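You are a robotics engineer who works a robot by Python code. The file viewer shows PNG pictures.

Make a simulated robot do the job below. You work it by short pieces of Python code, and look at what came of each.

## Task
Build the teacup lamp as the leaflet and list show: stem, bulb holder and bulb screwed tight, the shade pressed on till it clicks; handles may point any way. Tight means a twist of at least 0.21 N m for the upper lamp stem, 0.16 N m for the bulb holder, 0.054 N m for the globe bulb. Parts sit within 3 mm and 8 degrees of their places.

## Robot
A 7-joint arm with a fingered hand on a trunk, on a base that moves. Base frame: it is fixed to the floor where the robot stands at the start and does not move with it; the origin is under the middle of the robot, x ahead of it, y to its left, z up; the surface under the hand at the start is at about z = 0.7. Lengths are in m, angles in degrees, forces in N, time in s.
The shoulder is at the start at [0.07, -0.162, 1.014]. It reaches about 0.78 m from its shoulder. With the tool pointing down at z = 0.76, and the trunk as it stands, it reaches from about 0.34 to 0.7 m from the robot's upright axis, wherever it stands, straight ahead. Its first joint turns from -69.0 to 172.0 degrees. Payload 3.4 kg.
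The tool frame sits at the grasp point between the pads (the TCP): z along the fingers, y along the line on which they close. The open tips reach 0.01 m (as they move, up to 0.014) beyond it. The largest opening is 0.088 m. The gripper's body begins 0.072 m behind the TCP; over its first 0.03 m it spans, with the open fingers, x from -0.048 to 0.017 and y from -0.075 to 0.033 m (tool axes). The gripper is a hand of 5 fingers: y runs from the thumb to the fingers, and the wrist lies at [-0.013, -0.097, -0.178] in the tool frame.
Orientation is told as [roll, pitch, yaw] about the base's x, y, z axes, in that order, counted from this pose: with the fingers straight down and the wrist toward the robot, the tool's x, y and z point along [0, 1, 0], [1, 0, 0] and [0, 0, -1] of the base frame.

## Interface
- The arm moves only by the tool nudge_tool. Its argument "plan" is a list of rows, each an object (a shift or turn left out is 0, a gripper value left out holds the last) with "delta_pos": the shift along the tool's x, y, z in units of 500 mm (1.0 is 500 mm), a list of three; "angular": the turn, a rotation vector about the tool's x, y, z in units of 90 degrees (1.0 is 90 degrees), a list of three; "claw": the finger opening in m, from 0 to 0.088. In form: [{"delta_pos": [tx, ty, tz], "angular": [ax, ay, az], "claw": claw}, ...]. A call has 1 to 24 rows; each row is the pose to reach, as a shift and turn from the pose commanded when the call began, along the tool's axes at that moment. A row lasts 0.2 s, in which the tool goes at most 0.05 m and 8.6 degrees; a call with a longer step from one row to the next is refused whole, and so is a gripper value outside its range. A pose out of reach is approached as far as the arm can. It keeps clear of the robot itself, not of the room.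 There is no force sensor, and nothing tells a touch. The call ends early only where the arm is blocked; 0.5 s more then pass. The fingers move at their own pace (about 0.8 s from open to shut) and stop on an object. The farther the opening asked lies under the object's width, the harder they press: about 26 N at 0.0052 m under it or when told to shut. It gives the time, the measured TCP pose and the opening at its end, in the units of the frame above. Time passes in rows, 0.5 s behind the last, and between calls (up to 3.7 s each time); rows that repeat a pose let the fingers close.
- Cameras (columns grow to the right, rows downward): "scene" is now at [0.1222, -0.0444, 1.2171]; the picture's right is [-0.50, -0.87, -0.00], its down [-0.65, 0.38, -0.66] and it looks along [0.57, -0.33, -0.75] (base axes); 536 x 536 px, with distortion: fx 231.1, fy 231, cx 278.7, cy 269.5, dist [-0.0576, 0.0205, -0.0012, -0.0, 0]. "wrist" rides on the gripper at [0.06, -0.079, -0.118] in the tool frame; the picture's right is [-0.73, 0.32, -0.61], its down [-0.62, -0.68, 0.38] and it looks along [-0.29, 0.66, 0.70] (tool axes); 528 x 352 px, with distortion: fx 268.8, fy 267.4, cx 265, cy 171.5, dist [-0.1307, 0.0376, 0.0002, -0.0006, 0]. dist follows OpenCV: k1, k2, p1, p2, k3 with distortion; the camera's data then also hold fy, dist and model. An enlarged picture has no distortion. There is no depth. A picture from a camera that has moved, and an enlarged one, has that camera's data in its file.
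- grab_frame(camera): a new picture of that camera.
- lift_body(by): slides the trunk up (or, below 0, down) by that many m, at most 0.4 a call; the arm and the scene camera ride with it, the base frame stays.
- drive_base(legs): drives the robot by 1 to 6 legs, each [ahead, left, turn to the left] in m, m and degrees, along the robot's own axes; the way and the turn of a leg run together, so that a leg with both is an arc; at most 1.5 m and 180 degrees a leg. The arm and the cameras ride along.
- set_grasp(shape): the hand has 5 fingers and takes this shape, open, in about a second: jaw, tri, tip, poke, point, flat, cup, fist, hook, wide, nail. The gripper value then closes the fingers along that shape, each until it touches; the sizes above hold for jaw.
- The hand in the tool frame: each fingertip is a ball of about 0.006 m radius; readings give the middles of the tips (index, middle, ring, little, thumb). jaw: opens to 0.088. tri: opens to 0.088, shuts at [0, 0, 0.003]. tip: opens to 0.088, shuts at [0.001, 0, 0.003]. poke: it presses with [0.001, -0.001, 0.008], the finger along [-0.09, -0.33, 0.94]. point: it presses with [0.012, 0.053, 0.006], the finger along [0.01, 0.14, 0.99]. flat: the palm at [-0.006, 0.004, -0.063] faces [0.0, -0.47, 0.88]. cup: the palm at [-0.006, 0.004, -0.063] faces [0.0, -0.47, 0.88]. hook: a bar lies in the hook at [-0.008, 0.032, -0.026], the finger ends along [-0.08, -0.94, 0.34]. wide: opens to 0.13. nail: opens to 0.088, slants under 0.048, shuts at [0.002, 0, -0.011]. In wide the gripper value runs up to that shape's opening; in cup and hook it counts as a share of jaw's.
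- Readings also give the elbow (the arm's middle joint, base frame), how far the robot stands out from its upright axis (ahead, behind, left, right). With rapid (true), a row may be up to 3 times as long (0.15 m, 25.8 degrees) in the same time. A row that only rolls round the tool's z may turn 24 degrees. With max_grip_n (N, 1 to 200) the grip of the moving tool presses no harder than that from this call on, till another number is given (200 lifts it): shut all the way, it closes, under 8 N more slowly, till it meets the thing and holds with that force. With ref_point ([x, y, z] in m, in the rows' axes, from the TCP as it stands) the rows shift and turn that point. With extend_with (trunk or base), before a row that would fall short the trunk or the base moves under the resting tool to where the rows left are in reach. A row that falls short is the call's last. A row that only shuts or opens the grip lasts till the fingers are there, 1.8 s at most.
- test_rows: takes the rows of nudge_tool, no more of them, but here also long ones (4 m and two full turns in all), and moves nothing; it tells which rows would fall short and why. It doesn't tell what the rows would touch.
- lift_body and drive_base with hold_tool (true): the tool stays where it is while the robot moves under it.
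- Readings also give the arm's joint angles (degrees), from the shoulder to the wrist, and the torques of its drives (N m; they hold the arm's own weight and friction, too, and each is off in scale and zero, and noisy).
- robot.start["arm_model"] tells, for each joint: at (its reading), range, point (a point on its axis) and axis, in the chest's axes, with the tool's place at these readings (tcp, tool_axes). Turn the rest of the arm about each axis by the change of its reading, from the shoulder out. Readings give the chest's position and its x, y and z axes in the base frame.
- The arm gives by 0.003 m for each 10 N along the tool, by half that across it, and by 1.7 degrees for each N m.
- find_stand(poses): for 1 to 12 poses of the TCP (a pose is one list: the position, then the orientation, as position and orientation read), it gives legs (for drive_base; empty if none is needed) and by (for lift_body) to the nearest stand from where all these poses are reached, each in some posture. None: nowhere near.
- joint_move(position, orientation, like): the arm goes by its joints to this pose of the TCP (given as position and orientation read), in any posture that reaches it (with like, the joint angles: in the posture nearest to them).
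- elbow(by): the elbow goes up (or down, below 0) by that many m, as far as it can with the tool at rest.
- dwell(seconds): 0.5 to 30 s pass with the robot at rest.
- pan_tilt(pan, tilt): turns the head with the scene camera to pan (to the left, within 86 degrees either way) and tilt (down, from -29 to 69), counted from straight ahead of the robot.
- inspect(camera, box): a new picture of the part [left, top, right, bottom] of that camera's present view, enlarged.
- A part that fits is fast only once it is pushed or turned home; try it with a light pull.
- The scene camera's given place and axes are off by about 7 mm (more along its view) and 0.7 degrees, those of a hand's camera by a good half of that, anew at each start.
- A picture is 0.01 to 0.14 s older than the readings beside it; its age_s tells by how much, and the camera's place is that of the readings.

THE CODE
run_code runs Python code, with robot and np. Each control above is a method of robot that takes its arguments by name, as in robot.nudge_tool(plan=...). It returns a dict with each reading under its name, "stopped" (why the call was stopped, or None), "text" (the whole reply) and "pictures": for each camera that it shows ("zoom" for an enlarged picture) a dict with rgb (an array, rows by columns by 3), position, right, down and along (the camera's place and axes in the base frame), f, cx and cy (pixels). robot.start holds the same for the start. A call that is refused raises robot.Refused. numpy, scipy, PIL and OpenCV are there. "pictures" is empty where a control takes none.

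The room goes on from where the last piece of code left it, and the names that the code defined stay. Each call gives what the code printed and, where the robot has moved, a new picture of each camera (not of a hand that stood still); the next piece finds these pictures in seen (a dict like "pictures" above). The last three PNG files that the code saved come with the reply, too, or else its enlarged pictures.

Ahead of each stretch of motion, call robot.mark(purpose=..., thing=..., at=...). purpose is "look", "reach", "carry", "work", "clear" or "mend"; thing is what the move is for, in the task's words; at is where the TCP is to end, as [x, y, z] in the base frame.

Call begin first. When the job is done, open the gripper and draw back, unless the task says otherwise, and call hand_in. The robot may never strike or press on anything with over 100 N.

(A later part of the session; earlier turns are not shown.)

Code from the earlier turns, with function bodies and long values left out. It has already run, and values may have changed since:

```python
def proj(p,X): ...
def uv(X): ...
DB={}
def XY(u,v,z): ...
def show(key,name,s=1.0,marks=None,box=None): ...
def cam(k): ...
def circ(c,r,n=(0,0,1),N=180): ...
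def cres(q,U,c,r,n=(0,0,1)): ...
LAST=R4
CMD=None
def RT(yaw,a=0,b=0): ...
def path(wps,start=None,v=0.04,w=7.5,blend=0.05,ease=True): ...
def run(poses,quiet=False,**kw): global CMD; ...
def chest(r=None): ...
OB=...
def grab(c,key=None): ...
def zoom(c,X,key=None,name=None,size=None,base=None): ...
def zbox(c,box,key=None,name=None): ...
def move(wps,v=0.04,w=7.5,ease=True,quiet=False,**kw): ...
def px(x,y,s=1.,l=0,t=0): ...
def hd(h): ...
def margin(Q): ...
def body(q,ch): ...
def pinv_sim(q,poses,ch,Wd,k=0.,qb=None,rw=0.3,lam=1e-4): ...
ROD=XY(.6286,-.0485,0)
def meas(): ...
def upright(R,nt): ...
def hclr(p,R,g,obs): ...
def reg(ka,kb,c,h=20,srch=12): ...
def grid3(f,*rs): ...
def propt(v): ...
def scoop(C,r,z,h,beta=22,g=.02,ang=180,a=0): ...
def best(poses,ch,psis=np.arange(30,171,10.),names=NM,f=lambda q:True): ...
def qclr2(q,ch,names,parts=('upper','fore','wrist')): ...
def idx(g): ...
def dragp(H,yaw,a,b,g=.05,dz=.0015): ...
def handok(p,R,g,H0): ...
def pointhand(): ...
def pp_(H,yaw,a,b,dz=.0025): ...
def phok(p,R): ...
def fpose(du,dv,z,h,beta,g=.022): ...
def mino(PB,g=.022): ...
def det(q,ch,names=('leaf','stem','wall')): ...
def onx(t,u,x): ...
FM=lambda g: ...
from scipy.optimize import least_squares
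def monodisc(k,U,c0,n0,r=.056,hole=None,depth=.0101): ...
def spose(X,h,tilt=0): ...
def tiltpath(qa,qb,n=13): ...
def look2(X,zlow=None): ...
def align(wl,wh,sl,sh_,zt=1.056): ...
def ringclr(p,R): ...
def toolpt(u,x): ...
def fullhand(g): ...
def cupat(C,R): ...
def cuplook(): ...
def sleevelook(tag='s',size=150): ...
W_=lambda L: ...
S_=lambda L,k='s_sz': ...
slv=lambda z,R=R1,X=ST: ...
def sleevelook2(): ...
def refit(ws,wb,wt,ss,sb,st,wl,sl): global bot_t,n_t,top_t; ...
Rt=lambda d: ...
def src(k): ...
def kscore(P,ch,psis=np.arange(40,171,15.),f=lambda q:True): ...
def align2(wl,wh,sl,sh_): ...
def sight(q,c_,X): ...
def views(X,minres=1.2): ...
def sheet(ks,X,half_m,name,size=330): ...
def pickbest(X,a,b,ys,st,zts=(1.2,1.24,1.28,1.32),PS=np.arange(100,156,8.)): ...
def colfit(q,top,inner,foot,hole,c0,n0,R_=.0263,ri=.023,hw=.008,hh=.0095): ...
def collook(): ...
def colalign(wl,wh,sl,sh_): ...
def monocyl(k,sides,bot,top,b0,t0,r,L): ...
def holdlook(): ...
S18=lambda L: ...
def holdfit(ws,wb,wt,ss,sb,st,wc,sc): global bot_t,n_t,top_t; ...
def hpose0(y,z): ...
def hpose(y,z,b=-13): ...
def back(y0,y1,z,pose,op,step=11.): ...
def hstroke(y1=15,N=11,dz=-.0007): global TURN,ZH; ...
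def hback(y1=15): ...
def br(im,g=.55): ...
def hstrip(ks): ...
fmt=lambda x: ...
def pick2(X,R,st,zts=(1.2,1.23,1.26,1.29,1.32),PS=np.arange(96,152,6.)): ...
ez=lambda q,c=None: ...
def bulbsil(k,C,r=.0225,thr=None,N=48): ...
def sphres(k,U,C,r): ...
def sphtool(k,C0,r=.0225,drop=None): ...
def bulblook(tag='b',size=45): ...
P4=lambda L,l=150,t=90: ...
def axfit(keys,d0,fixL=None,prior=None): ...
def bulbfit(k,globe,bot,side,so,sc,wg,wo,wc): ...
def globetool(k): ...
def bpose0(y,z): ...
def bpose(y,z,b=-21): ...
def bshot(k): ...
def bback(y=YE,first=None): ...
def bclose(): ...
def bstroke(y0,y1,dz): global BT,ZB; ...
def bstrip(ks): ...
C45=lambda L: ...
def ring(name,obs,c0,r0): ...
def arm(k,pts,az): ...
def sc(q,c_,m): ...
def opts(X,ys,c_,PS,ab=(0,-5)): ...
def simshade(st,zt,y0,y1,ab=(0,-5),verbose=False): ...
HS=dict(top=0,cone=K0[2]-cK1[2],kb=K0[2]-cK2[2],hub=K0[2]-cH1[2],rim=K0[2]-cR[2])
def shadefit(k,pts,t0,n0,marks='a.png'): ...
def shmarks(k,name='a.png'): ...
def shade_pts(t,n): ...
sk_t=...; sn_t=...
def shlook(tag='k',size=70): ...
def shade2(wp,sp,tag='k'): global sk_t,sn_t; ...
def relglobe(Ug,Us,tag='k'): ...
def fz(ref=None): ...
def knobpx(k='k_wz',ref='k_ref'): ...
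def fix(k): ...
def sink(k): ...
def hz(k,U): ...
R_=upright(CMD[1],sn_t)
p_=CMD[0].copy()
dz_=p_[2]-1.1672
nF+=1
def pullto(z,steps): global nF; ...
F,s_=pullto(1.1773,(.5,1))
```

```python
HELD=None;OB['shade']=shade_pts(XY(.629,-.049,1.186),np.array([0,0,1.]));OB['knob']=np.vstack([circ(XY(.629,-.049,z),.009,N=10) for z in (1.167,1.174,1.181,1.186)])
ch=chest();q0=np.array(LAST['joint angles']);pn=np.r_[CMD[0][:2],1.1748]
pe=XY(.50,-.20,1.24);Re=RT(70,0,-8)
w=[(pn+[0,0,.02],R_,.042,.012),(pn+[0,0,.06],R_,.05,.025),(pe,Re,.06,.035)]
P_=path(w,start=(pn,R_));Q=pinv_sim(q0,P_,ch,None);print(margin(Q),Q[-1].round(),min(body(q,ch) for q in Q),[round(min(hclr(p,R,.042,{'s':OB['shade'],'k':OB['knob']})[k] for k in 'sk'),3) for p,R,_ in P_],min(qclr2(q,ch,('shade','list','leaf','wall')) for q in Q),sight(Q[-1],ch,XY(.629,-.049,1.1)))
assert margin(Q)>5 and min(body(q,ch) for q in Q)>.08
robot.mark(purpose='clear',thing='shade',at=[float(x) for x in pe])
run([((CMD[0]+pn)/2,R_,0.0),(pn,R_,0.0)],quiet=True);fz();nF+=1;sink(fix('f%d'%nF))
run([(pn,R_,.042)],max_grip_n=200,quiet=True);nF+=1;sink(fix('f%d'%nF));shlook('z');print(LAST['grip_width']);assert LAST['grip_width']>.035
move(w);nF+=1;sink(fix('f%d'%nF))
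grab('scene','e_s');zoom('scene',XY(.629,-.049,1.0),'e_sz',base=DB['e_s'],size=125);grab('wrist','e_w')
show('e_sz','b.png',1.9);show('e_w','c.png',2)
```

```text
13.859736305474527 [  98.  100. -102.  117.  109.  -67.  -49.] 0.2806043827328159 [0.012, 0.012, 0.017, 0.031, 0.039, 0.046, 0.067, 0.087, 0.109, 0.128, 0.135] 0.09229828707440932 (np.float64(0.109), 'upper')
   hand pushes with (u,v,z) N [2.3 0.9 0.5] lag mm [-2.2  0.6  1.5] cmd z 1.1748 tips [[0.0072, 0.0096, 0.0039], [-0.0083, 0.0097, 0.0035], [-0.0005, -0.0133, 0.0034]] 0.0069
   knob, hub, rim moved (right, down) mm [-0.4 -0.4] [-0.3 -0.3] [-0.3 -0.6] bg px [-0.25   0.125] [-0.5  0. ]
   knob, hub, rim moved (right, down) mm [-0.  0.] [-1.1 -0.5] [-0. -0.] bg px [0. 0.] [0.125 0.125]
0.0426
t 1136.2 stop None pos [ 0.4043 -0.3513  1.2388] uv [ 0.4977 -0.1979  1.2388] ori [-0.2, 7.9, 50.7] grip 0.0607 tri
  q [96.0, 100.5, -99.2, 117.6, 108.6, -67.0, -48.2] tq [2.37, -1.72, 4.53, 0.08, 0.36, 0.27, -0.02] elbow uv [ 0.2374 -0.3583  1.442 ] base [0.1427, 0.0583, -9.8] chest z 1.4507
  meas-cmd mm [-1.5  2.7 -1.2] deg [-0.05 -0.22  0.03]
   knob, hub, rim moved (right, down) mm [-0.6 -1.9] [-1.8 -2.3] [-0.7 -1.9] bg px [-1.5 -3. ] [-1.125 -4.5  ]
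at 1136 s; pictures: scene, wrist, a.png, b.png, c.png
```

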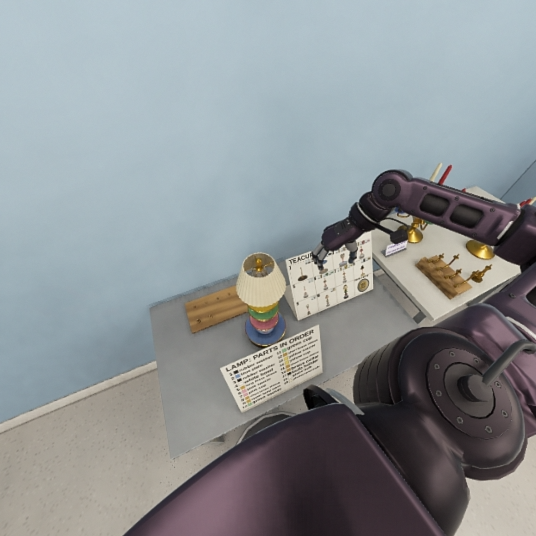

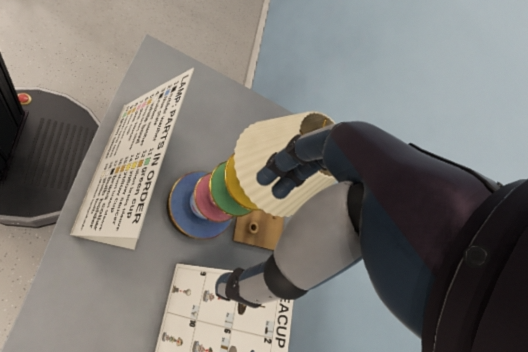

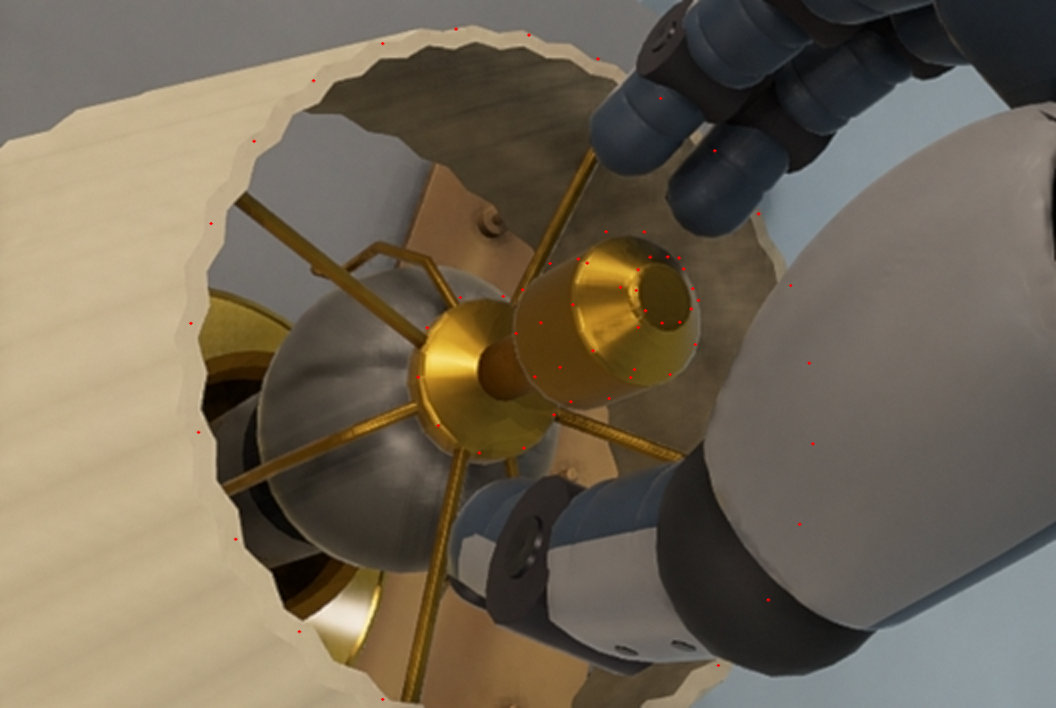

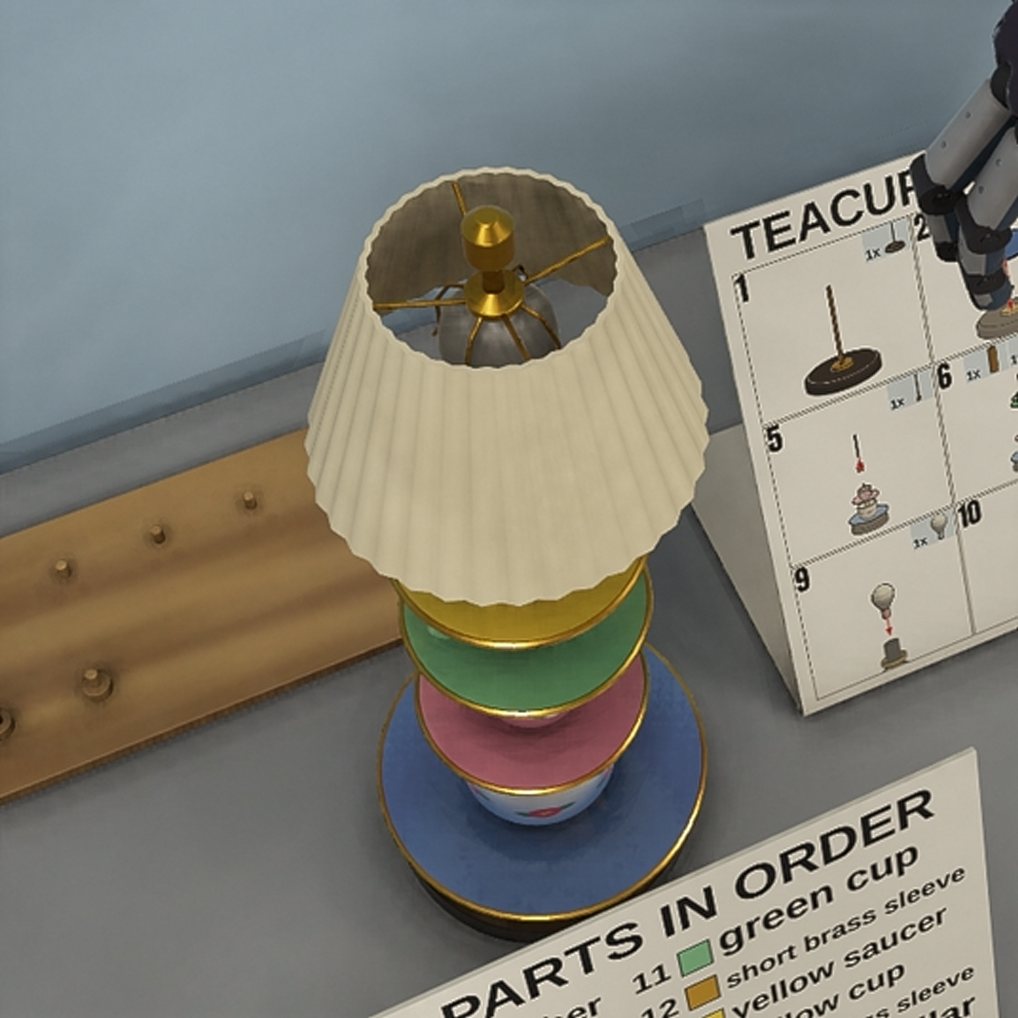

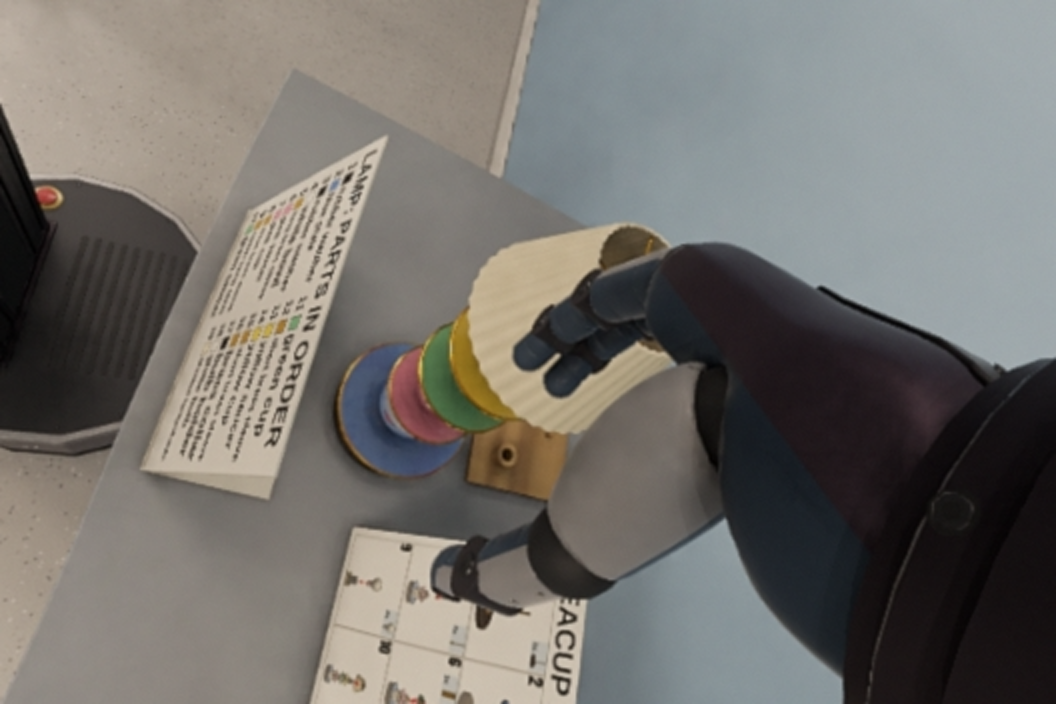

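```python
zoom('scene',XY(.629,-.049,1.12),'e_sh',base=DB['e_s'],size=70)
t0_=XY(.629,-.049,1.186);n0=np.array([0,0,1.])
show('e_sh','a.png',1.8,marks=proj(cam('e_sh'),np.vstack([t0_,circ(t0_-HS['rim']*n0,.0449,N=20),circ(t0_-.1285*n0,.08,N=24),circ(t0_-HS['hub']*n0,.011,N=8)])))
zbox('scene',[140,240,400,470],'e_all');show('e_all','b.png',2)
E19=lambda L:np.array([px(x,y,1.9) for x,y in L])
for nm,U,z in (('yellow saucer',[(396,583),(420,617),(470,641),(520,648),(575,636),(620,603),(642,563)],.9865),('green saucer',[(400,610),(415,660),(465,701),(530,715),(590,698),(635,655),(652,600)],.92),('pink saucer',[(416,685),(430,740),(475,780),(535,793),(595,775),(635,730),(648,675)],.84),('plate',[(379,765),(395,835),(450,895),(540,919),(620,903),(690,830),(708,765),(690,695),(400,695)],.755)):
    q=cam('e_sz');s=least_squares(lambda x:cres(q,E19(U),np.r_[ROD[:2]+x[0]*hd(74)[:2],x[1]],x[2],n0),[0,z,.06],x_scale=.001);print(nm,'sideways mm %.1f z %.4f r %.4f rms %.2f'%(s.x[0]*1000,s.x[1],s.x[2],1000*np.sqrt(np.mean(s.fun**2))))
```

```text
yellow saucer sideways mm 0.1 z 0.9810 r 0.0555 rms 0.42
green saucer sideways mm -0.9 z 0.9218 r 0.0565 rms 0.31
pink saucer sideways mm 0.4 z 0.8383 r 0.0561 rms 0.32
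plate sideways mm -1.5 z 0.7508 r 0.0854 rms 0.57
at 1136 s; pictures: a.png, b.png
```

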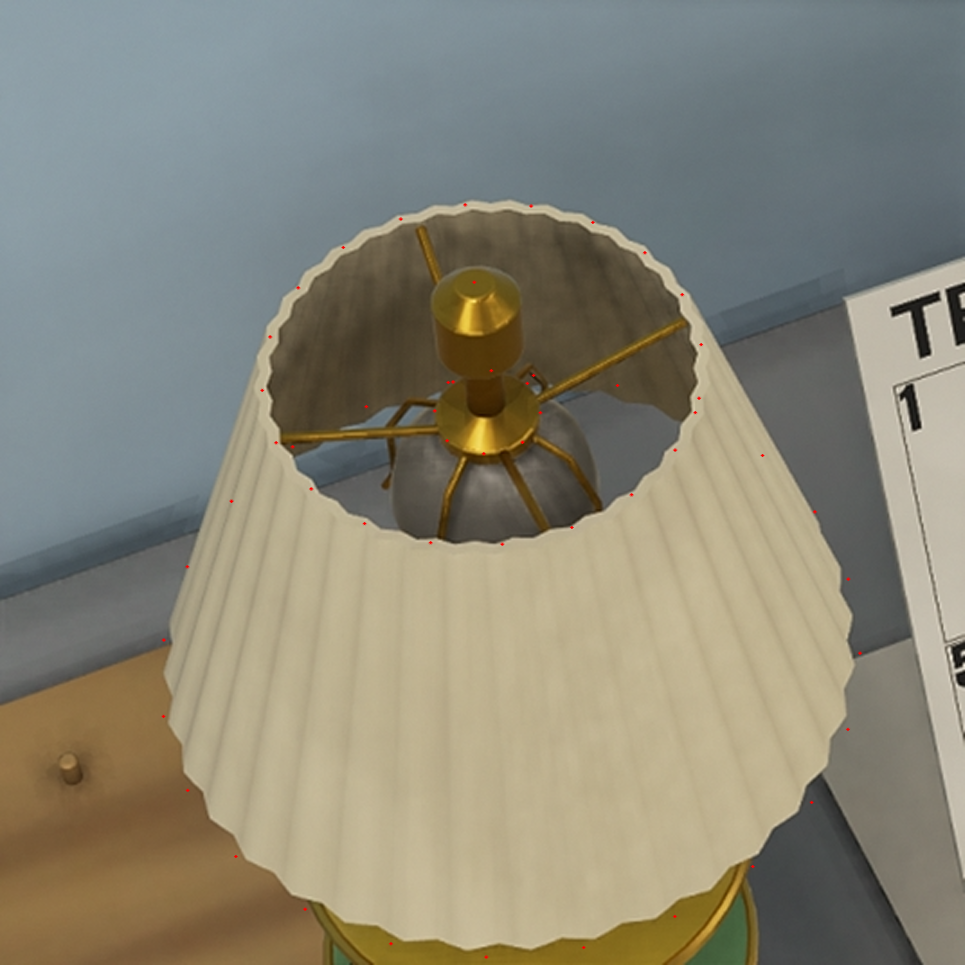

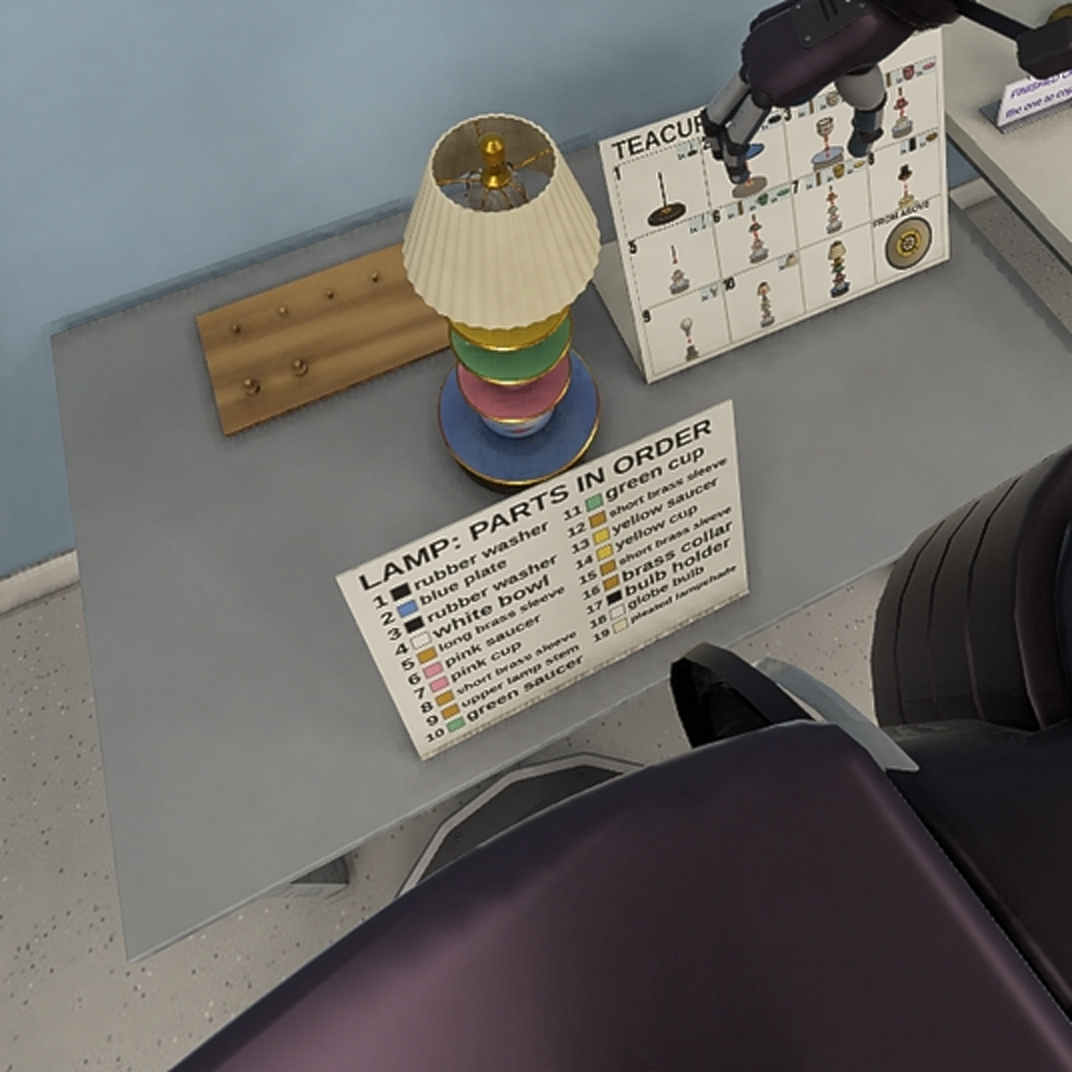

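Request:
hand_in()

```text
Handed in.
```

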